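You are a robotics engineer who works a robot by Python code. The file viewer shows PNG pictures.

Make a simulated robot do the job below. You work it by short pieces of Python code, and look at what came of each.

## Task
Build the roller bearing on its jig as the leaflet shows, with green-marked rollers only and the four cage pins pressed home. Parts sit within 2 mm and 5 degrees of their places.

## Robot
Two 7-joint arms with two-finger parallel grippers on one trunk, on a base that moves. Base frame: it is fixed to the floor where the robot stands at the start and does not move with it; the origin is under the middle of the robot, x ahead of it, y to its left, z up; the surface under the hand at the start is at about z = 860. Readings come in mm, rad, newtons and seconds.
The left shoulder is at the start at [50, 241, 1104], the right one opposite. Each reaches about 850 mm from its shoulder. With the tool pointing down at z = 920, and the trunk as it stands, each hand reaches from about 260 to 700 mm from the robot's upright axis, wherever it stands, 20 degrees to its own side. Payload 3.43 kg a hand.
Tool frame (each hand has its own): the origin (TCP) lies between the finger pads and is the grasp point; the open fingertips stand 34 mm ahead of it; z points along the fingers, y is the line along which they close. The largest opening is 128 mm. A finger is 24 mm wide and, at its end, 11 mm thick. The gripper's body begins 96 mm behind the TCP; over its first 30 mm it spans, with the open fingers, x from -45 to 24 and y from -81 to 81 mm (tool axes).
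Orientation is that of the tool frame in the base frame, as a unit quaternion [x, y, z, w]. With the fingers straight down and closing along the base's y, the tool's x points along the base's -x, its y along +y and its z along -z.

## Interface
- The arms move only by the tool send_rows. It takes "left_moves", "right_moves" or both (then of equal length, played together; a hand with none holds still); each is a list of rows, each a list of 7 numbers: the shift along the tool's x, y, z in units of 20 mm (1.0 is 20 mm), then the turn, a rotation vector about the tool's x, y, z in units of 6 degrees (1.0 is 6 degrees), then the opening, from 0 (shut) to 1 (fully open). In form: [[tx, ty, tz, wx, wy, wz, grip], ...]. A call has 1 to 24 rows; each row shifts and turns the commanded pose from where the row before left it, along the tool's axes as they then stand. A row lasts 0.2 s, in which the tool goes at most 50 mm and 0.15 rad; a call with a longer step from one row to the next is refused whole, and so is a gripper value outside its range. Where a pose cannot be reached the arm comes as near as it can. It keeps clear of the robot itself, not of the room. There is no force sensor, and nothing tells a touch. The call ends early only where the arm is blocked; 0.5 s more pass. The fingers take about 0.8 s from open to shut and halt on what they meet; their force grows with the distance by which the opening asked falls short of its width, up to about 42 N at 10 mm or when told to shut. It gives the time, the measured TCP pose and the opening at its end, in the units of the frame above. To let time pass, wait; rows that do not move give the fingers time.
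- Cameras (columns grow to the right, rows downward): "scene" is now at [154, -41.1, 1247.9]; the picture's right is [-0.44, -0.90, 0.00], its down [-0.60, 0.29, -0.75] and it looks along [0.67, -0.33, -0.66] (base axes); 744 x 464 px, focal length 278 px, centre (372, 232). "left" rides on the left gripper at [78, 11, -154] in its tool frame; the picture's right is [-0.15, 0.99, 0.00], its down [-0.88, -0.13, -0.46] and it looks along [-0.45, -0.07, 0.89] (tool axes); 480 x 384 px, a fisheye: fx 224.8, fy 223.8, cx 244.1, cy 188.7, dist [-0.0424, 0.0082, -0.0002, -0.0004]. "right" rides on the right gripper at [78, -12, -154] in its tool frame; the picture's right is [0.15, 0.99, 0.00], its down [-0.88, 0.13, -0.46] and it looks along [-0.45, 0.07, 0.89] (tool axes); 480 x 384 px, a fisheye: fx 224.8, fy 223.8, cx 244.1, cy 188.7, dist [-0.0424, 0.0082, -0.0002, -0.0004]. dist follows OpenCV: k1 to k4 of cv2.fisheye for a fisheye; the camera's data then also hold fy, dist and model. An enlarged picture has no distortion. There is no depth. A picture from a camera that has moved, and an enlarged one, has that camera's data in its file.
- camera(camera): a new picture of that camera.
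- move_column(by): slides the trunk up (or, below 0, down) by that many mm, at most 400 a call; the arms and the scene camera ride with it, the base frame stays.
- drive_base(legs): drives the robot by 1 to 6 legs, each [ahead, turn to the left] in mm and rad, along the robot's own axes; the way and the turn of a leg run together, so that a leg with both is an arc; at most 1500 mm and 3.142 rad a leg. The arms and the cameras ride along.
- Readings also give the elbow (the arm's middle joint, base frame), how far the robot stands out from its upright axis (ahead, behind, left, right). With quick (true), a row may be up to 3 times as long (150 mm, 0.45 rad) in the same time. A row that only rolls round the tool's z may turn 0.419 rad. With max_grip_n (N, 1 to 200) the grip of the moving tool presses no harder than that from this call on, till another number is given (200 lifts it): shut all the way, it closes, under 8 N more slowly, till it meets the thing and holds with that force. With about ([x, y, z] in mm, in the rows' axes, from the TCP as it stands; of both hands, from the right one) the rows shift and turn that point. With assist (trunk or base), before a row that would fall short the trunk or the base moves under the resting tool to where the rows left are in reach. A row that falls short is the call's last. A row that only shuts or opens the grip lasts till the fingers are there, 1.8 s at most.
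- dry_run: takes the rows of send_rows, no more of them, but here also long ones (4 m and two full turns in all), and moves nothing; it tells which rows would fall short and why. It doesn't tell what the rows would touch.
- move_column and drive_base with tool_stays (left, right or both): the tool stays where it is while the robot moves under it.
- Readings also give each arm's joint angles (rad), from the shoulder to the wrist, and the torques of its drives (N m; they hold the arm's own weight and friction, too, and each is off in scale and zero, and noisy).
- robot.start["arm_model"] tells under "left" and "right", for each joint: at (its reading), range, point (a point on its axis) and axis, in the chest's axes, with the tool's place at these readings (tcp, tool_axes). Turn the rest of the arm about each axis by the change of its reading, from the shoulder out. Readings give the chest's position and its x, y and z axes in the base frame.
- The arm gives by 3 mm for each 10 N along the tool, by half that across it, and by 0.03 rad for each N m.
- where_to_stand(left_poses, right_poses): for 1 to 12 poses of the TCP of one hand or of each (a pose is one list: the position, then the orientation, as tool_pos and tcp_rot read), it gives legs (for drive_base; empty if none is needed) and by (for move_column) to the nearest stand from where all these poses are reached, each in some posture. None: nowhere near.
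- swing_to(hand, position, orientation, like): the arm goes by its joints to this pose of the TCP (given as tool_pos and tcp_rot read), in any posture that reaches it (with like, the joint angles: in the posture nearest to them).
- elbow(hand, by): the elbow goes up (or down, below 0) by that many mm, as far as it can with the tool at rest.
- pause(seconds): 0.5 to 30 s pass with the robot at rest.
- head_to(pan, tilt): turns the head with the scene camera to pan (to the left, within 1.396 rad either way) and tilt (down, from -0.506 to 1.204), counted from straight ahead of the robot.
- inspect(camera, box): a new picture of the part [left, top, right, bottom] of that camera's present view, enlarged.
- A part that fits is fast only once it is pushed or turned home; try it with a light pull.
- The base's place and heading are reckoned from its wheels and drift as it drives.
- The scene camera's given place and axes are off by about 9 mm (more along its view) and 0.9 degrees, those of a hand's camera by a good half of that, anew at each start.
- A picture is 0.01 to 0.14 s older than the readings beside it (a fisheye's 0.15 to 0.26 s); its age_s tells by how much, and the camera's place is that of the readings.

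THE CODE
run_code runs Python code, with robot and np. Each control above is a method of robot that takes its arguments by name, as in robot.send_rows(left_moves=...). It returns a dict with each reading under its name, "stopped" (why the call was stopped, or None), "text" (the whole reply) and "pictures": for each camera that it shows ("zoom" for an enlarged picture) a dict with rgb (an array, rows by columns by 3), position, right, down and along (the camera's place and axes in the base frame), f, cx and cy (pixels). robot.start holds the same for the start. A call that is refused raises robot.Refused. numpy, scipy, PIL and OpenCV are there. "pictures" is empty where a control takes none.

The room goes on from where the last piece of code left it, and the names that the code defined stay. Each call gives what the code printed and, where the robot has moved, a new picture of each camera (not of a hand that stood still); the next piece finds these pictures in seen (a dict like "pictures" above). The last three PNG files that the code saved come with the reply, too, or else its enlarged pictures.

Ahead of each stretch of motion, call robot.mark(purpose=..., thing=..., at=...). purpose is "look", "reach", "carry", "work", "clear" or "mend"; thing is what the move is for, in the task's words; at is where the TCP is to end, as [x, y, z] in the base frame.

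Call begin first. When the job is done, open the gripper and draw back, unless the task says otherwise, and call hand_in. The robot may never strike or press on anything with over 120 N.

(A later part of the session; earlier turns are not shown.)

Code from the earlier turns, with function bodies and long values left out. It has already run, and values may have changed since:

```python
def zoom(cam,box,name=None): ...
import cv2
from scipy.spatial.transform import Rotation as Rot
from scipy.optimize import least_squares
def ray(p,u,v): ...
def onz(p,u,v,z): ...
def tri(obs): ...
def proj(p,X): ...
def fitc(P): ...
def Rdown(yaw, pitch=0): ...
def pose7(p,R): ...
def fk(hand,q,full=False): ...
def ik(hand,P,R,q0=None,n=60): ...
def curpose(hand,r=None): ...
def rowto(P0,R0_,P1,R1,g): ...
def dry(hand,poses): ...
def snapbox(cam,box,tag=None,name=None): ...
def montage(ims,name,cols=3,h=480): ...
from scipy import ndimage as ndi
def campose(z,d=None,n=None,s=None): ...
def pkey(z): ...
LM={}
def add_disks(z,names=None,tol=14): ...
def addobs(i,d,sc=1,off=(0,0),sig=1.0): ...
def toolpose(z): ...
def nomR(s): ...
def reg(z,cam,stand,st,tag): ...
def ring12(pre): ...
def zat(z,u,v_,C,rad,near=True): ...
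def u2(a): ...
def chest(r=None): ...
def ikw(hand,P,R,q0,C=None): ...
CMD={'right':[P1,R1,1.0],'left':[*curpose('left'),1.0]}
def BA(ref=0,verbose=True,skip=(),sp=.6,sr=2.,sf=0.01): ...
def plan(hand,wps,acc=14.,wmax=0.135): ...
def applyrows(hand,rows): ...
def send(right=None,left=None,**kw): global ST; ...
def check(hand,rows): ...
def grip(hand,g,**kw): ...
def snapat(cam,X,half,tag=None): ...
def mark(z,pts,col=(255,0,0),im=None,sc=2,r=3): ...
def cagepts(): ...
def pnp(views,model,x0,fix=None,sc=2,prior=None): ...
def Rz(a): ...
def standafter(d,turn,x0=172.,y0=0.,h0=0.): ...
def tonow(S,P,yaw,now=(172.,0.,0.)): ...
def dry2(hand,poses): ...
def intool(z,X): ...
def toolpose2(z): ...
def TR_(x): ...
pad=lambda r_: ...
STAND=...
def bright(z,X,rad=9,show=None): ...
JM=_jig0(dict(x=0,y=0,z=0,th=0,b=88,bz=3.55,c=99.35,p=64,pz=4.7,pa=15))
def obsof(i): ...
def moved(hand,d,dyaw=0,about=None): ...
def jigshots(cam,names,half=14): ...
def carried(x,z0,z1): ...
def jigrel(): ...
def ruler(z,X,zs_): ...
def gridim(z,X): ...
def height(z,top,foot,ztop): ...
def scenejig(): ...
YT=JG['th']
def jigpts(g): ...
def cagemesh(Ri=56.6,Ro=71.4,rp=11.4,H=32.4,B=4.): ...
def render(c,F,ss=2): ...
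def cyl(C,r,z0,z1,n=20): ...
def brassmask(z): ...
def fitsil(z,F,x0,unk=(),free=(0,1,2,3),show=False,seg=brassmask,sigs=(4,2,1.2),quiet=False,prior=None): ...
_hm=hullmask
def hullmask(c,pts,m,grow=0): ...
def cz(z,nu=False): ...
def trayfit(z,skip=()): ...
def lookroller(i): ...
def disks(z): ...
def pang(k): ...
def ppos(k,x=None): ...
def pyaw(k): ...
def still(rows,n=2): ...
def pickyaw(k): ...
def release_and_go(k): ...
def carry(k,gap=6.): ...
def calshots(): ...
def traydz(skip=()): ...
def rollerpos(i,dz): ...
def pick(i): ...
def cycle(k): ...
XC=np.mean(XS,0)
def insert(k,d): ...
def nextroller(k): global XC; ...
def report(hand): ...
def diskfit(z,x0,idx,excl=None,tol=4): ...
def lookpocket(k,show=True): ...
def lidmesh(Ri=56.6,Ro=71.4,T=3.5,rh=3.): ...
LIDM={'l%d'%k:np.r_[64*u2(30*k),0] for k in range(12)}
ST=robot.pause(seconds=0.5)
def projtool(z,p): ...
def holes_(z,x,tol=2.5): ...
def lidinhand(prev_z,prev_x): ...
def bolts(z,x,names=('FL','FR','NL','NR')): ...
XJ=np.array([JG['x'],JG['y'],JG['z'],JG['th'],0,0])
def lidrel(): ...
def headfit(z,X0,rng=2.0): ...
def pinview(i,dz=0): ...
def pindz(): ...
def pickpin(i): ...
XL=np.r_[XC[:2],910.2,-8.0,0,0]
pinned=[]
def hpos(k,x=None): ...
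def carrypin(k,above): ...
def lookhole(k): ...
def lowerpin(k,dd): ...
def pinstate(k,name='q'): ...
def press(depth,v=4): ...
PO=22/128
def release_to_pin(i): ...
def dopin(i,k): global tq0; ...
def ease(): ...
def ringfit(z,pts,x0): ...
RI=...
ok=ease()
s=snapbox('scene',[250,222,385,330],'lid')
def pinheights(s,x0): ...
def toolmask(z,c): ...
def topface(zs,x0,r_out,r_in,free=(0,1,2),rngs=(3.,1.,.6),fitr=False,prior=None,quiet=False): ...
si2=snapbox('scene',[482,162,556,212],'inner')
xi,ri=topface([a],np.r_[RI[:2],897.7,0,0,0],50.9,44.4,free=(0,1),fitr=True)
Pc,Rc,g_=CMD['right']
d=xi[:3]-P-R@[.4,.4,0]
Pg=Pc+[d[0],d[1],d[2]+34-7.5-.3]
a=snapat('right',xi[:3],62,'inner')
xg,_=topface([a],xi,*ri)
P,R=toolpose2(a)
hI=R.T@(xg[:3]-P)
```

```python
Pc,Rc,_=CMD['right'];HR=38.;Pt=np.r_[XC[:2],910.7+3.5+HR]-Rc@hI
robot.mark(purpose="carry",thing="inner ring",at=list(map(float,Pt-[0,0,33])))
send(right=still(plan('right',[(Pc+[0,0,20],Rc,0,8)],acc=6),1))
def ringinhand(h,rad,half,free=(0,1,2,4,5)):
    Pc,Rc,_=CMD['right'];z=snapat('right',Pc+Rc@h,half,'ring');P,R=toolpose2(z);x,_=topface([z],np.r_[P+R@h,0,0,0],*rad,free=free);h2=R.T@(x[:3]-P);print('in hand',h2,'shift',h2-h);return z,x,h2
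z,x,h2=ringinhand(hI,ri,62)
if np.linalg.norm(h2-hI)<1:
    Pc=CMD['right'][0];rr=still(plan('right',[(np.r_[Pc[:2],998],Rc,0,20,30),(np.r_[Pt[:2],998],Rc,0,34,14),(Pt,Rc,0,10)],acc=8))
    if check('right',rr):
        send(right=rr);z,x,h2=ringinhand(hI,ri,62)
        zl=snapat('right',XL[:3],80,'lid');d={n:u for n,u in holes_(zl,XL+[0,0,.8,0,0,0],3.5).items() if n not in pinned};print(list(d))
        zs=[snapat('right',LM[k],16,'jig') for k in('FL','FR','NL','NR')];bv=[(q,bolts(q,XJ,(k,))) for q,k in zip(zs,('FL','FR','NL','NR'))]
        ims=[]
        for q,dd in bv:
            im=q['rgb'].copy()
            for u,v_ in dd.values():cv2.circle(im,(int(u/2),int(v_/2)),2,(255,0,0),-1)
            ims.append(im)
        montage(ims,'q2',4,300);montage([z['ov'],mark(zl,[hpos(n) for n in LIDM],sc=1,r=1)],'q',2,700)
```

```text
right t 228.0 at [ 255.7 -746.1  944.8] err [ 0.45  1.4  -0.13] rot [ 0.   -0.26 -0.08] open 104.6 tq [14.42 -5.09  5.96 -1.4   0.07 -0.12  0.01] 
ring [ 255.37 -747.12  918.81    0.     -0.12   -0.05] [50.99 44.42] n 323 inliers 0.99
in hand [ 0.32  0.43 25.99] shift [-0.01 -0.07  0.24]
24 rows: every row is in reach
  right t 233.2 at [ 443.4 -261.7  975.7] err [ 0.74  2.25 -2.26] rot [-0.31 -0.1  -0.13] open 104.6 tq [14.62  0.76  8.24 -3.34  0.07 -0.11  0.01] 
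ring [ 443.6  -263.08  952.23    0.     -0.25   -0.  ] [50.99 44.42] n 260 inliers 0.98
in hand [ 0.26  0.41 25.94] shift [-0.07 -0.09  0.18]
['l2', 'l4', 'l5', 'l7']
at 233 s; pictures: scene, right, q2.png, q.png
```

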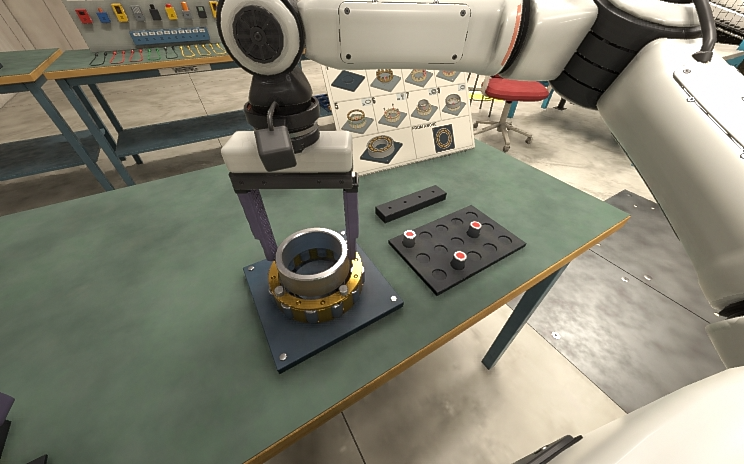

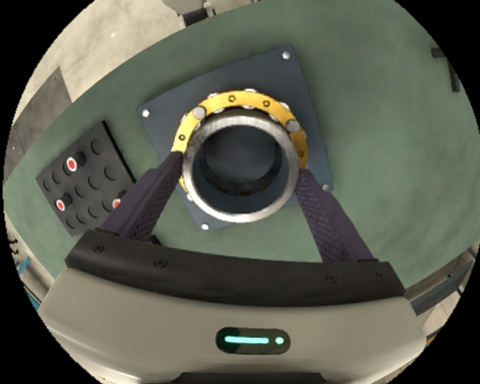

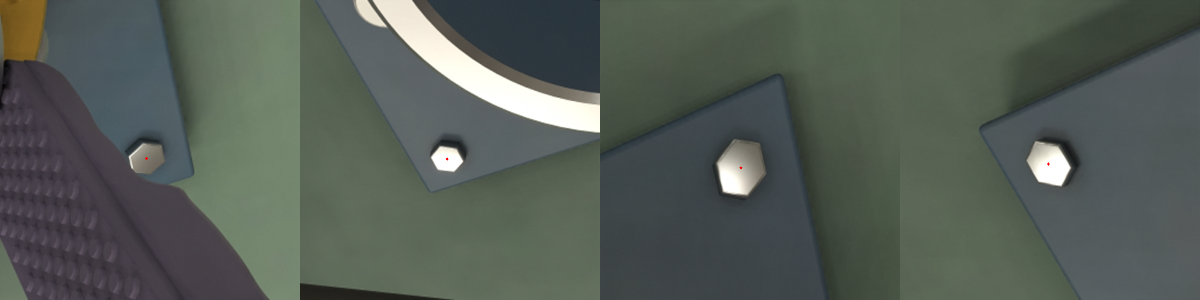

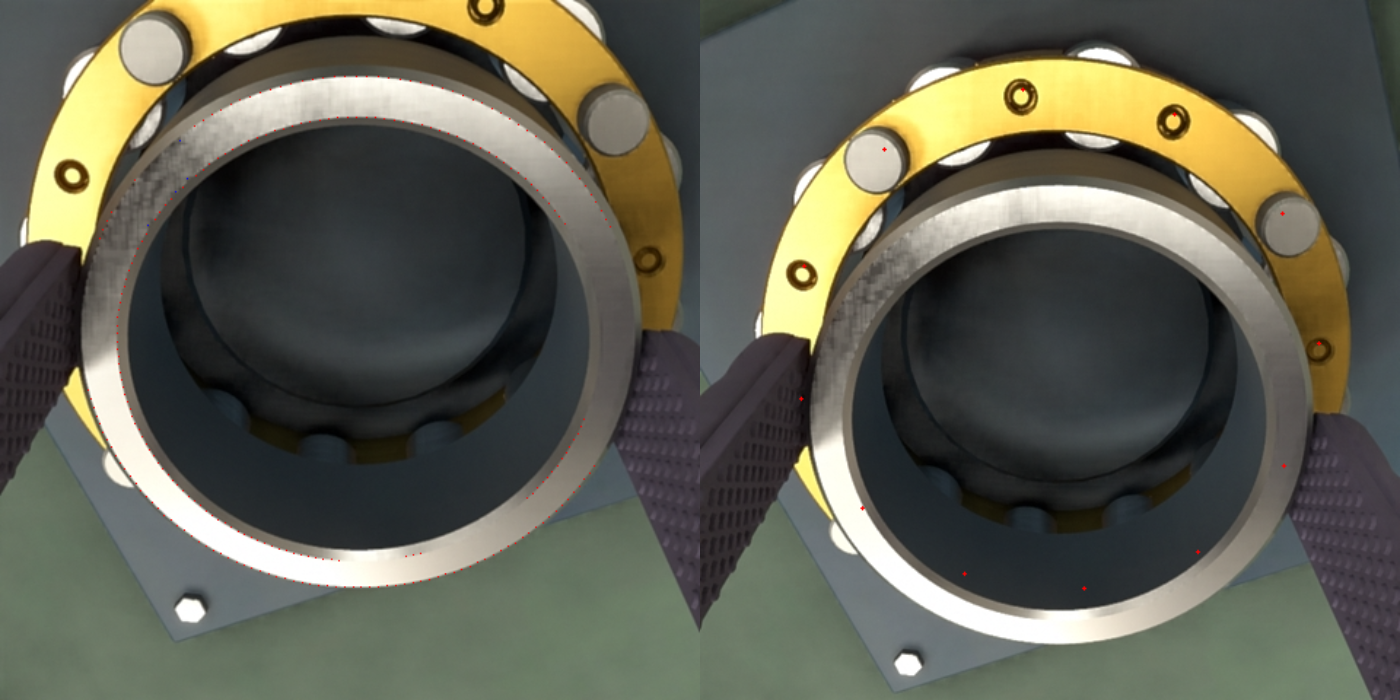

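```python
jr=pnp(bv,JM,XJ,prior=[99,99,99,99,.25,.25]);xl2=pnp([(zl,d)],LIDM,np.r_[XL[:4],jr[4:]],prior=[9,9,3,.6,.1,.1])
B_=x[:3]-TR_(x)[:,2]*HR;dj=jr[:3]+TR_(jr)@[0,0,38.7]-B_;dl=xl2[:3]-B_;print('ring bottom -> jig axis',dj,'-> lid',dl,'tilt',jr[4:]-x[4:])
dd=(dj+dl)/2;P,R=toolpose2(z);tipgap=P[2]-33.8-(B_[2]+dd[2]);print('tips over lid',tipgap)
if np.linalg.norm(dd[:2])<3:
    Pc,Rc,_=CMD['right'];P1=Pc+[dd[0],dd[1],-(tipgap-1.0)];robot.mark(purpose="carry",thing="inner ring",at=list(map(float,P1)));tq0=np.array(ST['right_joint torques']);z0=curpose('right')[0][2]
    send(right=still(plan('right',[(np.r_[P1[:2],Pc[2]-4],Rc,0,3),(np.r_[P1[:2],Pc[2]-13],Rc,0,4),(P1,Rc,0,6)],acc=5)));print('went down',z0-curpose('right')[0][2],'of',tipgap-1)
    z,x,h2=ringinhand(hI,ri,62);zl=snapat('right',XL[:3],80,'lid');d={n:u for n,u in holes_(zl,XL+[0,0,.8,0,0,0],3.5).items() if n not in pinned}
    xl2=pnp([(zl,d)],LIDM,XL,prior=[9,9,3,.6,.2,.2]);print(len(d),'ring top over lid',x[:3]-xl2[:3]);montage([zl],'q',1,600)
```

```text
pnp [ 443.73 -264.28  873.44  -23.27   -0.07   -0.04] rms 0.19 sd [0.05 0.05 0.1  0.02 0.08 0.06]
pnp [ 443.64 -264.46  912.73   -7.85   -0.07   -0.05] rms 0.25 sd [0.12 0.12 0.45 0.11 0.06 0.06]
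ring bottom -> jig axis [ 0.1  -0.99 -2.09] -> lid [ 0.04 -1.22 -1.5 ] tilt [ 0.18 -0.04]
tips over lid 31.939761296954316
  right t 235.3 at [ 445.  -263.   947.6] err [2.27 2.05 0.58] rot [-0.26 -0.   -0.13] open 104.6 tq [15.37  0.51  8.31 -2.98 -0.13  0.01  0.07] 
went down 28.100000000000023 of 30.939761296954316
ring [ 444.15 -262.44  922.24    0.      0.29    0.48] [50.99 44.42] n 261 inliers 0.99
in hand [ 0.33  0.44 25.63] shift [ 0.01 -0.06 -0.13]
pnp [ 442.78 -262.42  912.38   -7.91   -0.01   -0.  ] rms 0.19 sd [0.1  0.12 0.33 0.09 0.12 0.11]
5 ring top over lid [ 1.37 -0.01  9.86]
at 235 s; pictures: scene, right, q.png
```

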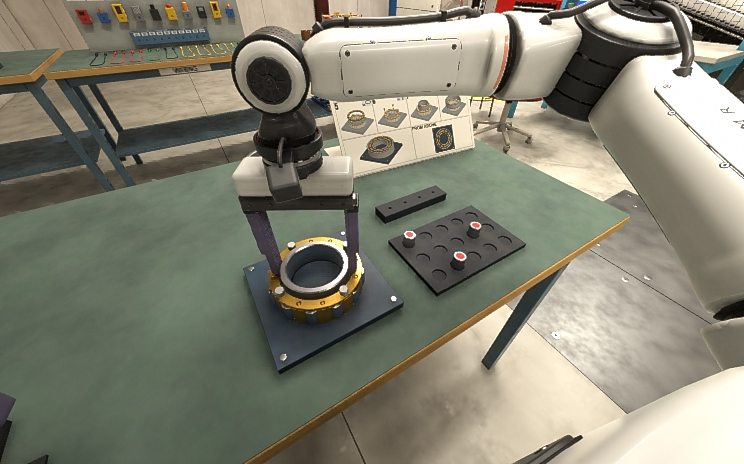

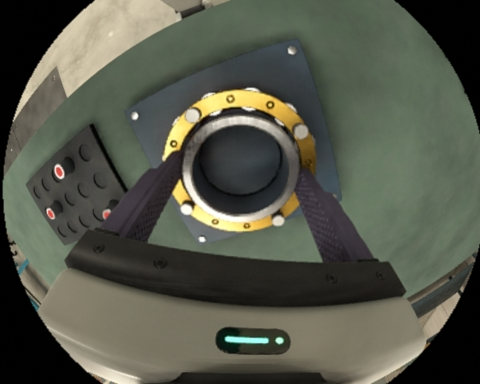

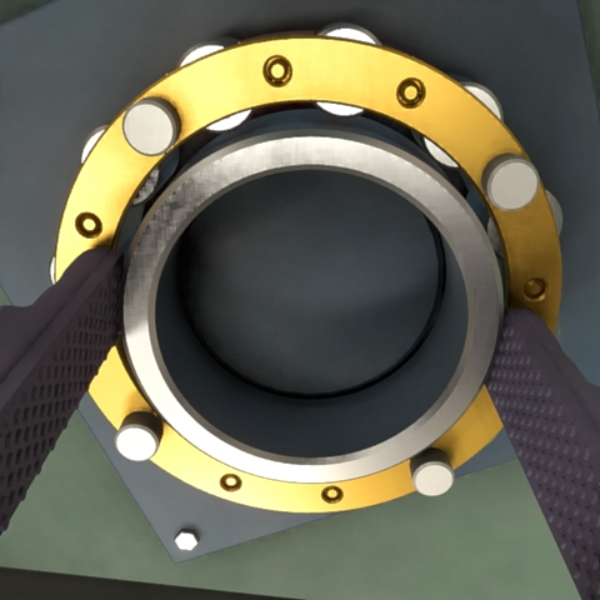

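```python
Pc,Rc,_=CMD['right'];P1=Pc+[-1.6,0,-1.3];robot.mark(purpose="carry",thing="inner ring",at=list(map(float,P1)))
send(right=plan('right',[(P1,Rc,0,1.5)],acc=4))
robot.mark(purpose="clear",thing="inner ring",at=list(map(float,P1)))
send(right=still([[0,0,0,0,0,0,114/128]],2))
zl=snapat('right',XL[:3],80,'lid');d={n:u for n,u in holes_(zl,XL+[0,0,1.5,0,0,0],3.5).items() if n not in pinned};xl2=pnp([(zl,d)],LIDM,XL,prior=[9,9,3,.6,.2,.2])
z=snapat('right',XL[:3],62,'ring');x,_=topface([z],np.r_[xl2[:3],0,0,0],*ri,free=(0,1,2,4,5),rngs=(4,2,1,.6));print(len(d),'ring top over lid',x[:3]-xl2[:3])
s=snapbox('scene',[250,222,385,330],'lid');montage([zl,s],'q',2,700)
```

```text
right t 235.9 at [ 444.6 -262.4  946.5] err [3.47 2.65 0.78] rot [-0.2  -0.15 -0.13] open 104.6 tq [14.23  0.05  7.64 -2.01  0.31 -0.39  0.15] 
  right t 237.6 at [ 442.1 -263.   946.4] err [0.97 2.05 0.68] rot [-0.2  -0.15 -0.13] open 113.7 tq [10.61 -0.22  5.19 -2.03 -0.08  0.06  0.07] 
pnp [ 442.4  -263.46  912.01   -7.81   -0.02    0.01] rms 0.26 sd [0.1  0.1  0.27 0.08 0.11 0.11]
ring [ 442.15 -263.3   912.85    0.     -0.19   -0.23] [50.99 44.42] n 312 inliers 0.99
7 ring top over lid [-0.26  0.16  0.84]
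at 238 s; pictures: scene, right, q.png
```

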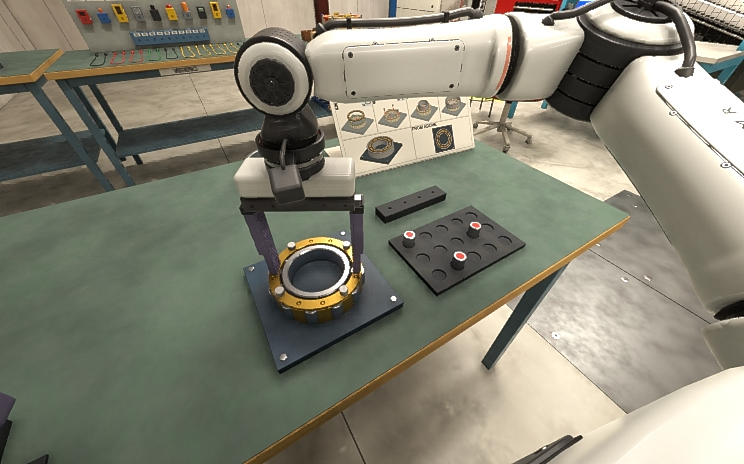

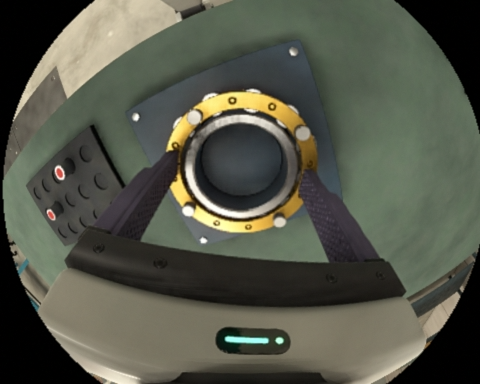

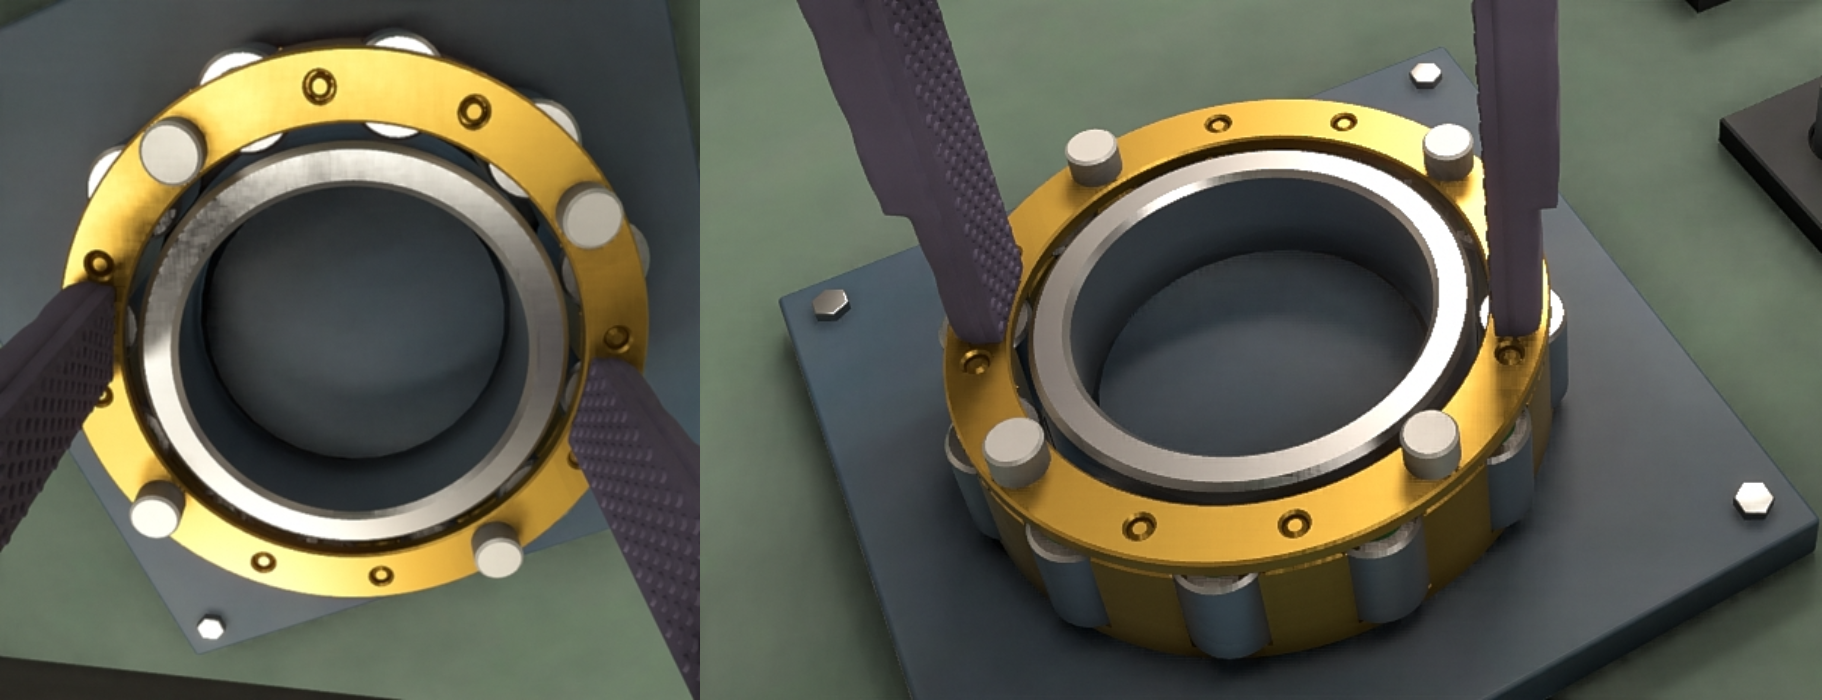

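```python
GA=52.;RW=80.4
def twopose(C,ztip,roll=0.):
    out={}
    for h,sg in(('left',1),('right',-1)):
        R=Rot.from_rotvec(np.r_[u2(GA-90),0]*np.radians(-roll*sg)).as_matrix()@Rdown(GA-90)
        tip=np.r_[np.array(C[:2])+sg*RW*u2(GA),ztip];out[h]=(tip-R[:,2]*33.8,R)
    return out
SP=XC[:2]+205*u2(YT+90);print(SP,twopose(SP,892,5))
def dryboth(seq):
    rows={}
    for h in('left','right'):
        P,R,_=CMD[h];rows[h]=[]
        for p in seq:rows[h].append(rowto(P,R,*p[h],.1));P,R=p[h]
    return robot.dry_run(left_moves=rows['left'],right_moves=rows['right'])['text']
for roll in(0,3,6):print(roll,dryboth([twopose(SP,950,roll),twopose(SP,892,roll),twopose(SP,960,roll),twopose(XC,960,roll),twopose(XC,912,roll)]))
g=snapbox('scene',[222,135,378,232],'gripper');P,R=curpose('right')
montage([mark(g,[P+R@[24,y_,z_] for y_ in(-81,-70,-60,60,70,81) for z_ in(-96,-126,-156)],sc=1,r=2)],'q',1,600)
```

```text
[523.7 -75. ] {'left': (array([575.01,  -9.32, 925.67]), array([[-0.79,  0.61, -0.05],
       [ 0.62,  0.79, -0.07],
       [ 0.  , -0.09, -1.  ]])), 'right': (array([ 472.39, -140.67,  925.67]), array([[-0.79,  0.61,  0.05],
       [ 0.62,  0.79,  0.07],
       [-0.  ,  0.09, -1.  ]]))}
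0 every row is in reach
3 every row is in reach
6 every row is in reach
at 238 s; pictures: scene, q.png
```

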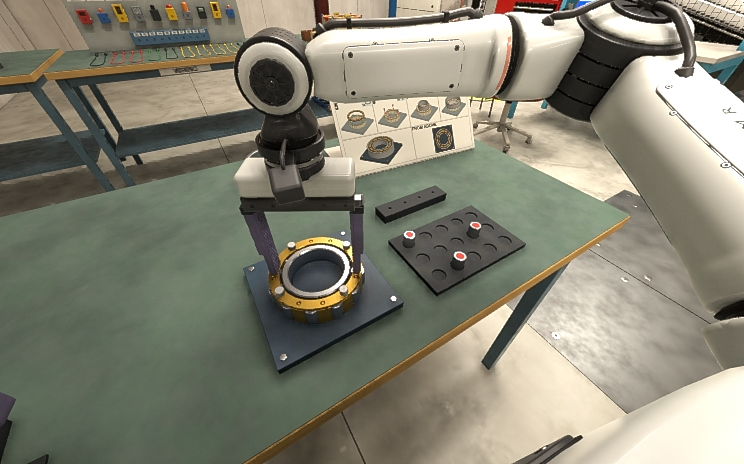

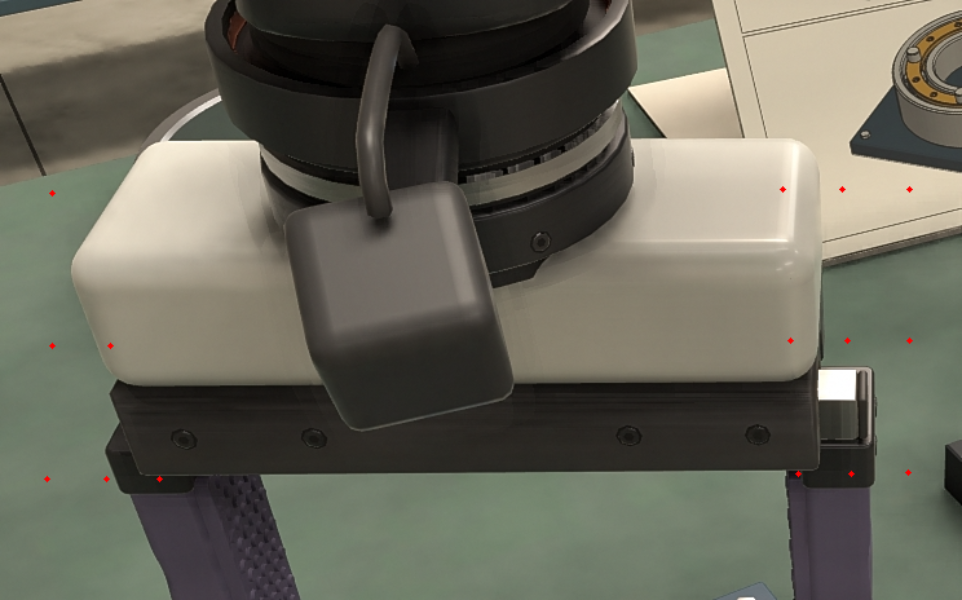

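```python
from PIL import Image
r=robot.camera(camera='scene');z=r['pictures']['scene']
Image.fromarray(cv2.resize(z['rgb'],None,fx=2.4,fy=2.4,interpolation=cv2.INTER_CUBIC)).save('scene.png')
r=robot.camera(camera='right');z=r['pictures']['right']
Image.fromarray(cv2.resize(z['rgb'],None,fx=2.4,fy=2.4,interpolation=cv2.INTER_CUBIC)).save('right.png')
```

```text
at 238 s; pictures: scene.png, right.png
```

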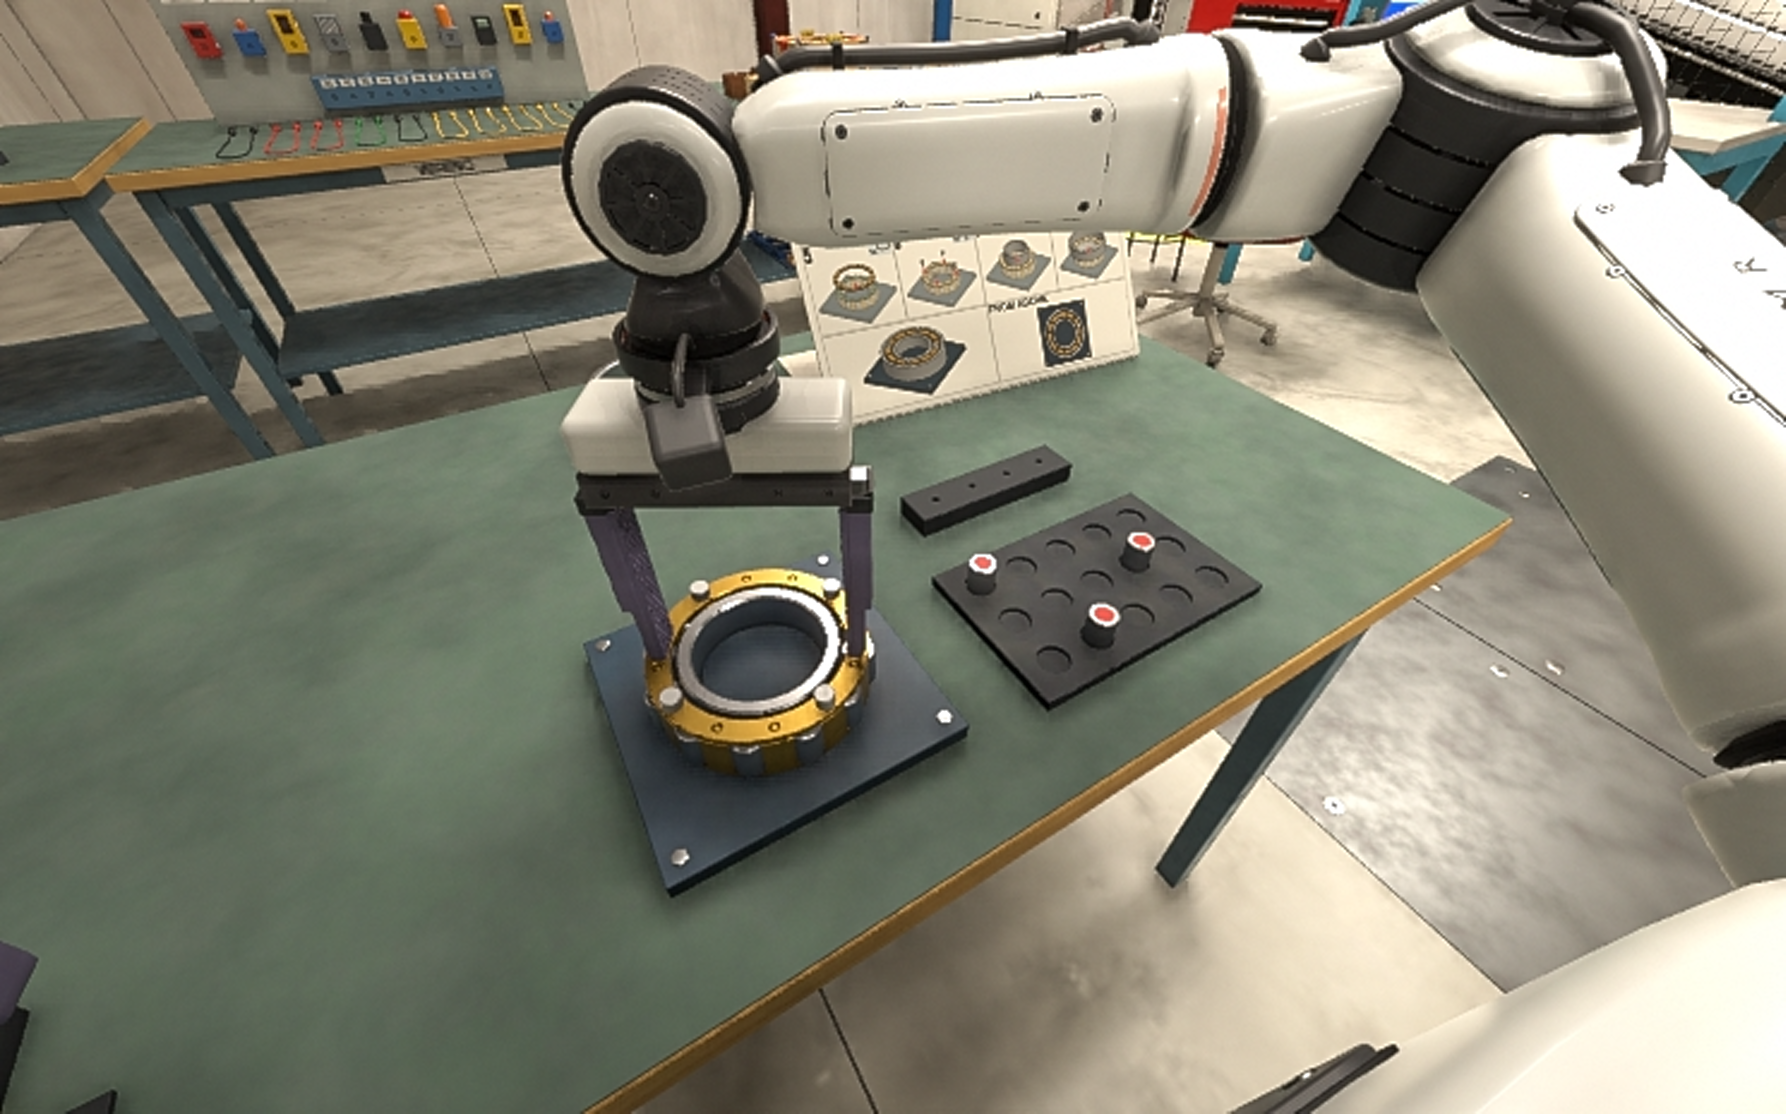

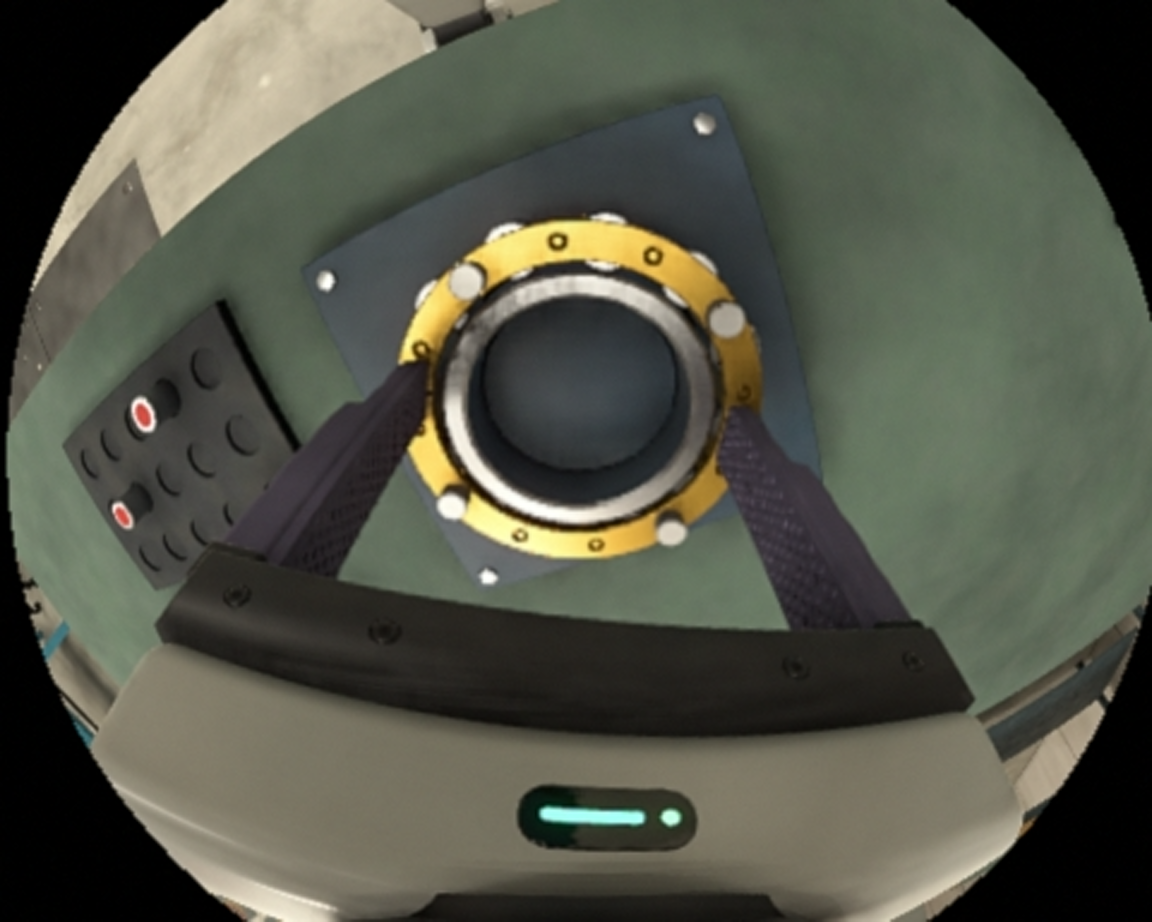

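```python
am=robot.start['arm_model']['right'];print(am if not isinstance(am,dict) else {k:(v if k!='joints' else [j['range'] for j in v]) for k,v in am.items()})
SA=standafter(85,0.48,89.2,19.9,-28.06);print('stand A',SA)
now=(89.2,19.9,-28.06)
Pm=np.array([555,-352,1005.])
print(dry2('right',[(CMD['right'][0]+[0,0,35],CMD['right'][1]),(Pm,Rdown(-72))]))
for P,y in [(Pm,-72),([719,-484,975],-90),([719,-484,898],-90),([722,-463,898],-105)]:
    Pn,Rn=tonow(SA,P,y,now);print(P,y,Pn,ikw('right',Pn,Rn,np.array(ST['right_joint angles'])));print('   ',dry2('right',[(CMD['right'][0]+[0,0,35],CMD['right'][1]),(Pn,Rn)]))
```

```text
{'at': [0.23003, 2.13209, 0.36634, 1.72055, 2.27835, -2.0101, 0.35517], 'range': [[-1.15192, 2.96706], [-0.40143, 2.56563], [-2.56563, 2.56563], [0.03491, 2.51327], [-2.86234, 2.86234], [-2.00713, 2.00713], [-3.00197, 3.00197]], 'point': [[50.0, -176.8, 0.0], [50.0, -241.2, 0.0], [38.7, -319.9, 48.2], [29.2, -499.8, 170.8], [110.7, -485.7, 223.4], [283.8, -421.5, 310.1], [283.8, -421.5, 255.1]], 'axis': [[0.0, -1.0, 0.0], [-0.9736, 0.0, -0.2281], [-0.1214, -0.8466, 0.5182], [-0.5291, 0.4969, 0.6879], [0.8486, 0.3149, 0.4252], [0.3479, -0.9375, 0.0], [-0.0001, 0.0, -1.0]], 'slides': [False, False, False, False, False, False, False], 'tcp': [283.8, -421.5, 74.1], 'tool_axes': [[-1.0, -0.0001, 0.0001], [-0.0001, 1.0, 0.0], [-0.0001, 0.0, -1.0]]}
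stand A [170.77  -0.91  -0.56]
every row is in reach
[ 555. -352. 1005.] -72 [ 267.88 -468.95 1005.  ] (array([ 2.2 ,  1.21, -1.84,  1.93,  1.88, -1.79,  1.97]), np.float64(1.302446348448666e-13), np.float64(0.21336094521592575), array([ 155.99, -524.7 ,   69.8 ]))
    every row is in reach
[719, -484, 975] -90 [ 352.39 -661.76  975.  ] (array([ 1.9 ,  0.86, -1.81,  0.9 ,  1.73, -1.72,  1.58]), np.float64(1.1718571004216928e-13), np.float64(0.29079303257735023), array([ 256.25, -464.01,   65.54]))
    every row is in reach
[719, -484, 898] -90 [ 352.39 -661.76  898.  ] (array([ 1.71,  0.92, -1.72,  0.98,  1.66, -1.59,  1.62]), np.float64(4.831690603168681e-13), np.float64(0.41289454212731336), array([ 252.44, -475.31,   26.3 ]))
    every row is in reach
[722, -463, 898] -105 [ 364.75 -644.52  898.  ] (array([ 1.72,  0.9 , -1.72,  1.03,  1.67, -1.59,  1.94]), np.float64(3.06111178766429e-13), np.float64(0.41885516480879414), array([ 255.6 , -472.35,   27.92]))
    every row is in reach
at 238 s; pictures: scene
```

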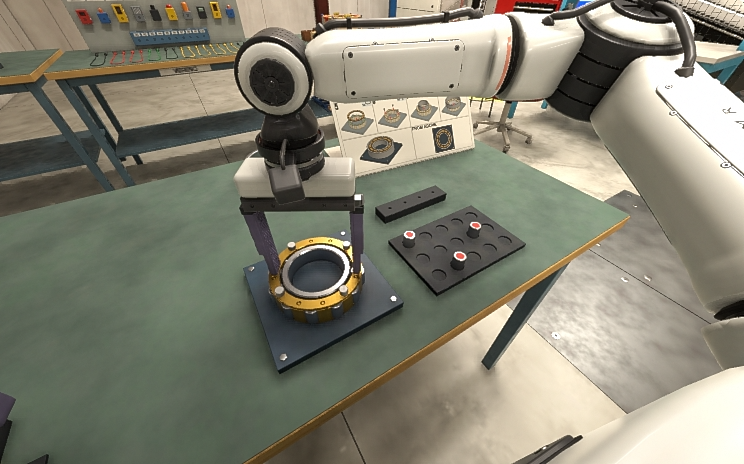

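```python
Pc,Rc,g=CMD['right']
Pm=np.array([555,-352,1000.])
rows=plan('right',[(Pc+[0,0,50],Rc,g,25,28),(Pm,Rdown(-76),36/128,42,0)])
print(len(rows),check('right',rows))
robot.mark(purpose='reach',thing='outer ring',at=Pm.tolist())
send(right=rows)
```

```text
8 rows: every row is in reach
8 True
  right t 239.7 at [ 554.6 -349.2  999.4] err [-0.4  2.8 -0.6] rot [-0.16 -0.02 -0.19] open 36.0 tq [15.    0.62  4.18 -2.18 -0.05  0.03  0.08]
at 240 s; pictures: scene, right
```

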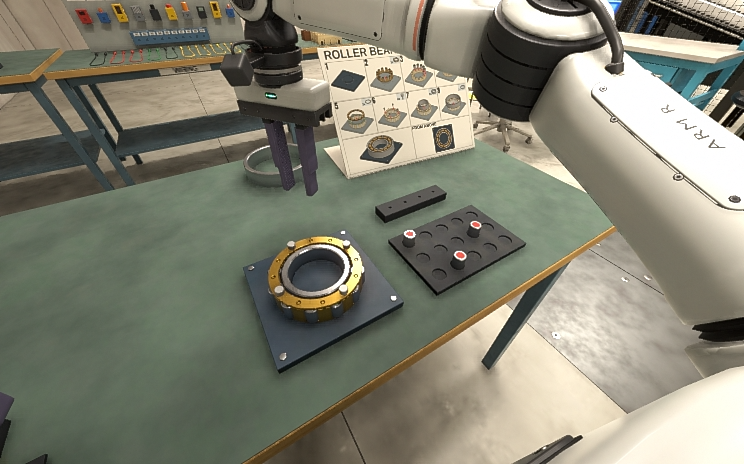

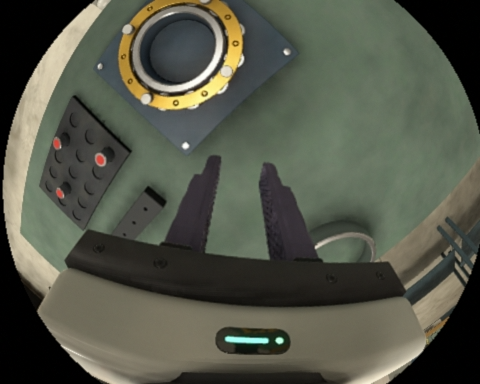

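```python
zl=snapbox('scene',[400,75,480,160]);zl2=snapbox('scene',[345,120,415,172]);zb=snapbox('scene',[235,215,410,375],'ref2');zr=snapbox('scene',[232,130,322,200],'oring2')
montage([zl['rgb'],zl2['rgb'],zb['rgb'],zr['rgb']],'m.png',2,620)
```

```text
at 240 s; pictures: m.png.png
```

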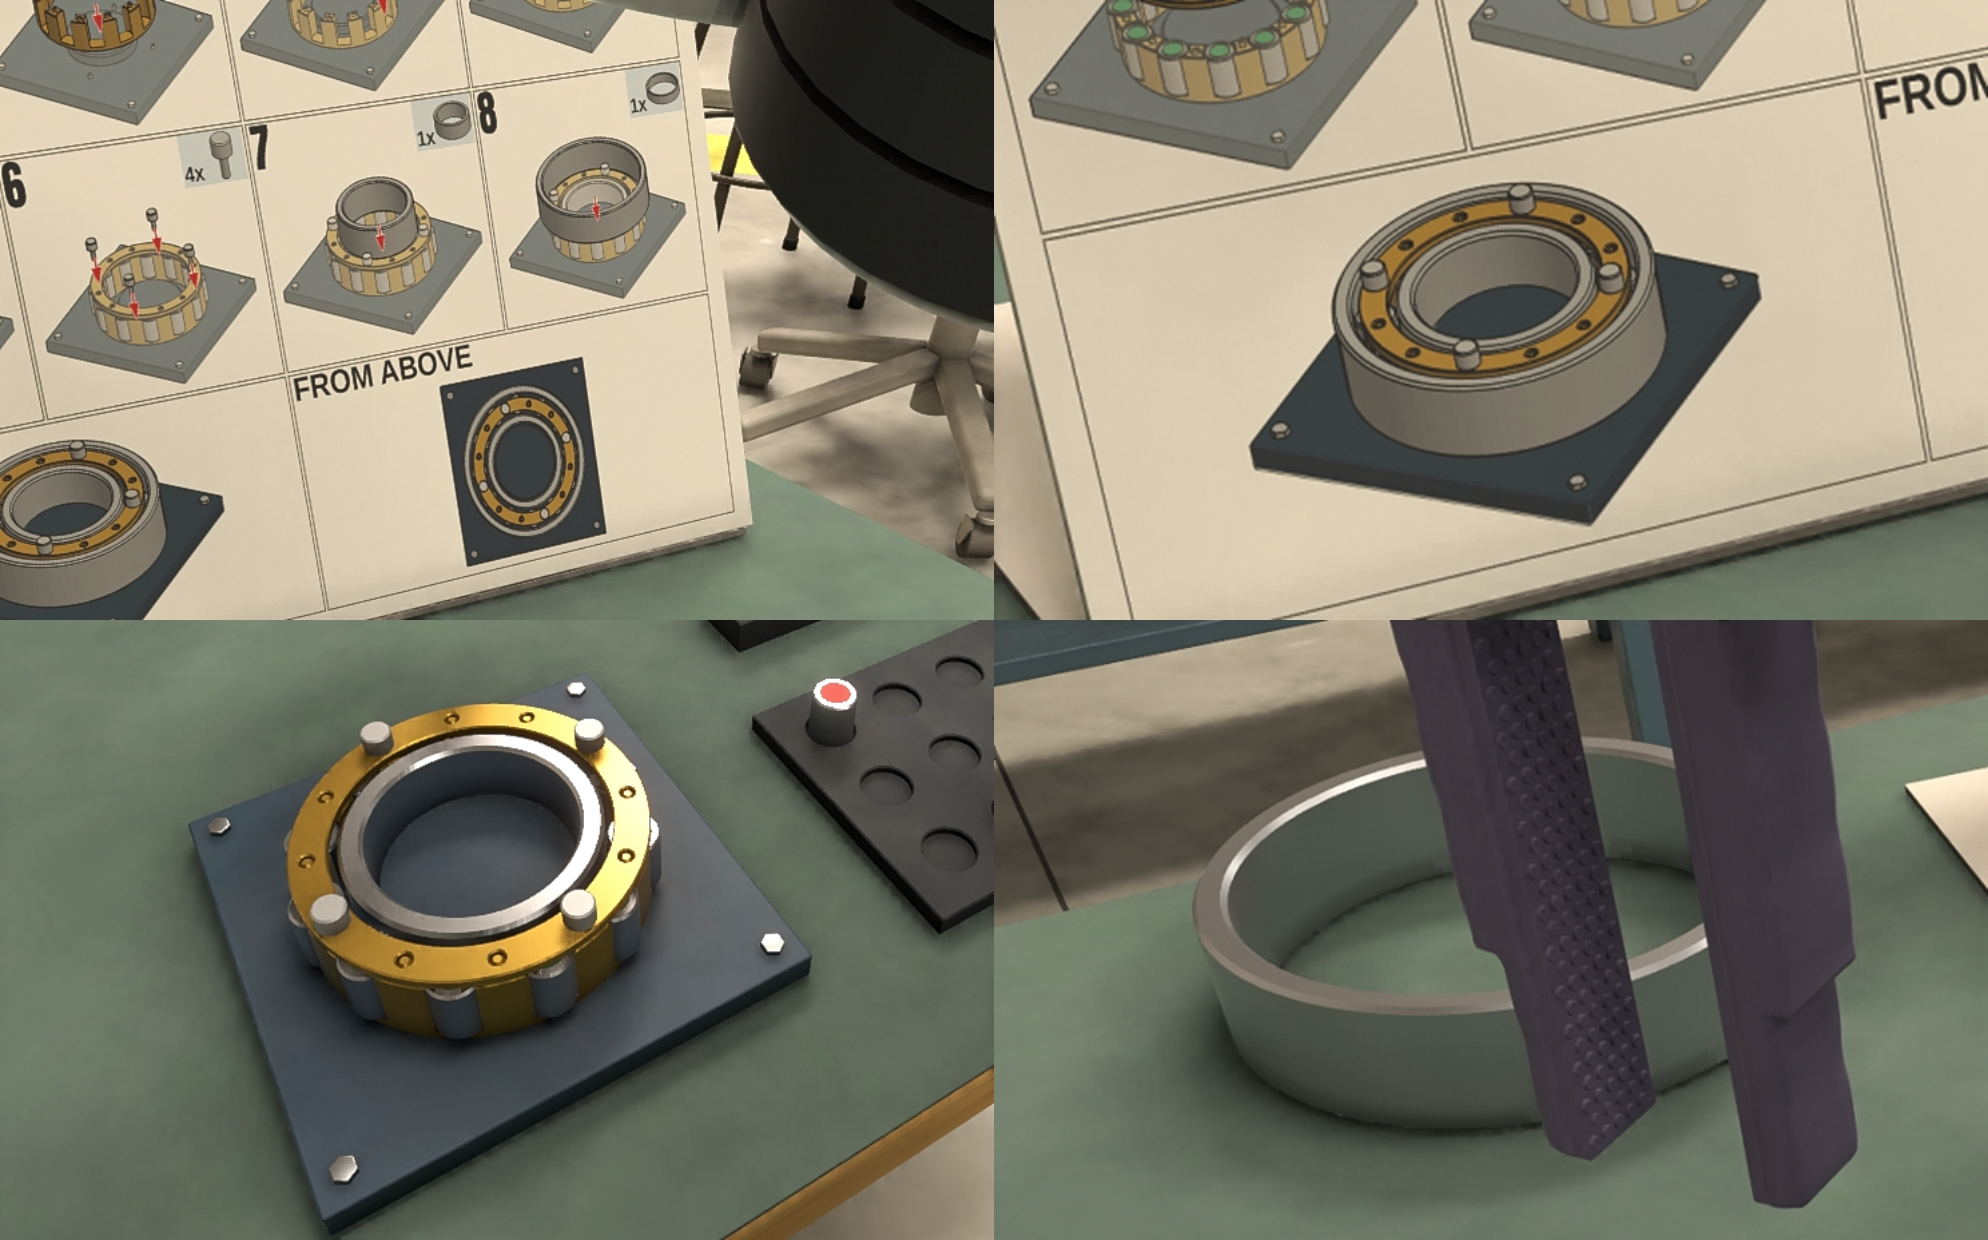

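```python
robot.mark(purpose='reach',thing='outer ring',at=[719,-484,898])
h0=ST['robot x, y, heading'][2];c0=chest()[1]
ST=robot.drive_base(legs=[[85,0.48]],tool_stays='right');STAND+=1
print(ST['text'])
for h in('right','left'):
    P,R=curpose(h);print(h,P,np.degrees(Rot.from_matrix(R@CMD[h][1].T).as_rotvec()))
```

```text
clock: 244.3
left_tool_pos: [529.6, 233.6, 999.8]
left_tcp_rot: [0.045, 0.999, -0.001, -0.001]
left_opening: 26.7
left_joint angles: [2.087, 1.007, -1.688, 2.098, 1.972, -1.709, 1.016]
left_joint torques: [8.85, -3.39, 5.24, -2.63, 0.02, 0.08, -0.01]
left_elbow: [382.2, 488.9, 1187.5]
right_tool_pos: [556.2, -347.1, 999.5]
right_tcp_rot: [0.612, 0.791, 0.001, 0.002]
right_opening: 36.0
right_joint angles: [2.138, 1.223, -1.787, 1.944, 1.862, -1.794, 2.049]
right_joint torques: [7.32, -3.61, 5.49, -1.43, -0.02, -0.06, -0.01]
right_elbow: [325.1, -529.8, 1165.2]
trunk travel left (down, up): [-270.0, 131.0]
robot x, y, heading: [166.3, -1.3, -0.0]
stands out: [456.0, 280.0, 554.0, 591.0]
chest position: [170.3, -1.1, 1099.5]
chest axes: [[1.0, -0.0028, 0.0], [0.0028, 1.0, 0.0001], [0.0, -0.0001, 1.0]]
head pan, tilt: [-0.456, 0.726]
right [ 556.2 -347.1  999.5] [-0.05 -0.25  0.54]
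left [529.6 233.6 999.8] [-0.08  0.14 28.07]
at 244 s; pictures: scene, left
```

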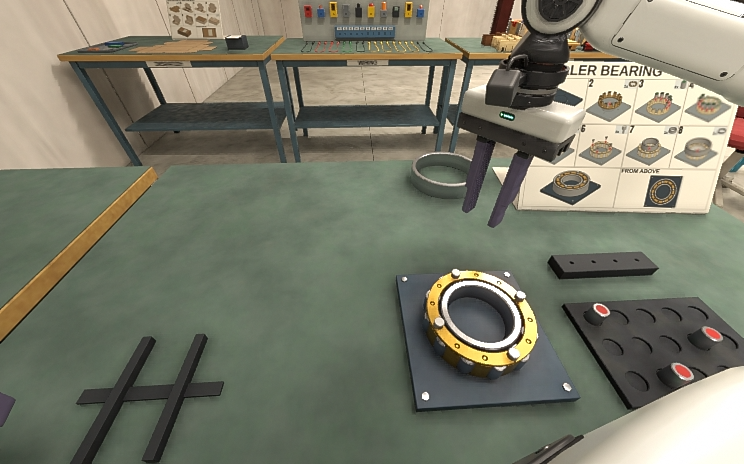

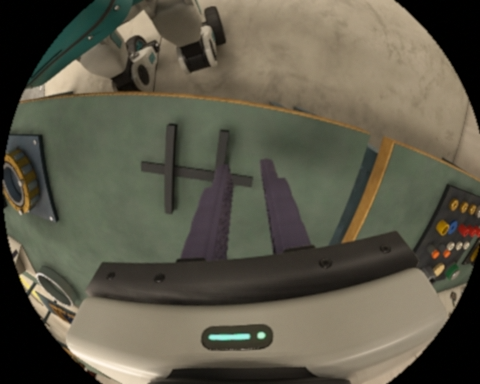

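```python
for h in('right','left'):
    P,R=curpose(h);CMD[h]=[P,R,CMD[h][2]]
ST['pictures']={}
zj=snapat('scene',[443,-263,880],160,'jigA');zo=snapat('scene',[799,-484,885],120,'oringA');zh=snapat('right',[443,-263,890],150,'jigAh')
print(XJ,XL)
XJA=pnp([(zj,bolts(zj,XJ))],JM,XJ,prior=[10,10,1,3,.2,.2])
XJAh=pnp([(zh,bolts(zh,XJ))],JM,XJ,prior=[10,10,1,3,.2,.2])
xo,rad=topface([zo],[799,-484,899.5,0,0,0],83.9,76.9,free=(0,1),rngs=(8,4,2,1))
montage([mark(zj,[XJA[:3]+TR_(XJA)@JM[k] for k in('FL','FR','NL','NR')]),zo['ov'],mark(zh,[XJAh[:3]+TR_(XJAh)@JM[k] for k in('FL','FR','NL','NR')])],'m',2,600)
```

```text
[ 442.83 -262.21  872.34  -23.27    0.      0.  ] [ 442.86 -263.38  910.2    -8.      0.      0.  ]
pnp [ 444.32 -261.5   871.9   -22.98    0.01   -0.01] rms 0.22 sd [0.21 0.37 0.51 0.1  0.11 0.11]
pnp [ 443.62 -262.95  871.94  -23.12   -0.02   -0.01] rms 0.17 sd [0.36 0.31 0.49 0.14 0.12 0.12]
ring [ 793.17 -477.94  899.5     0.      0.      0.  ] [83.9 76.9] n 104 inliers 0.42
at 244 s; pictures: m.png
```

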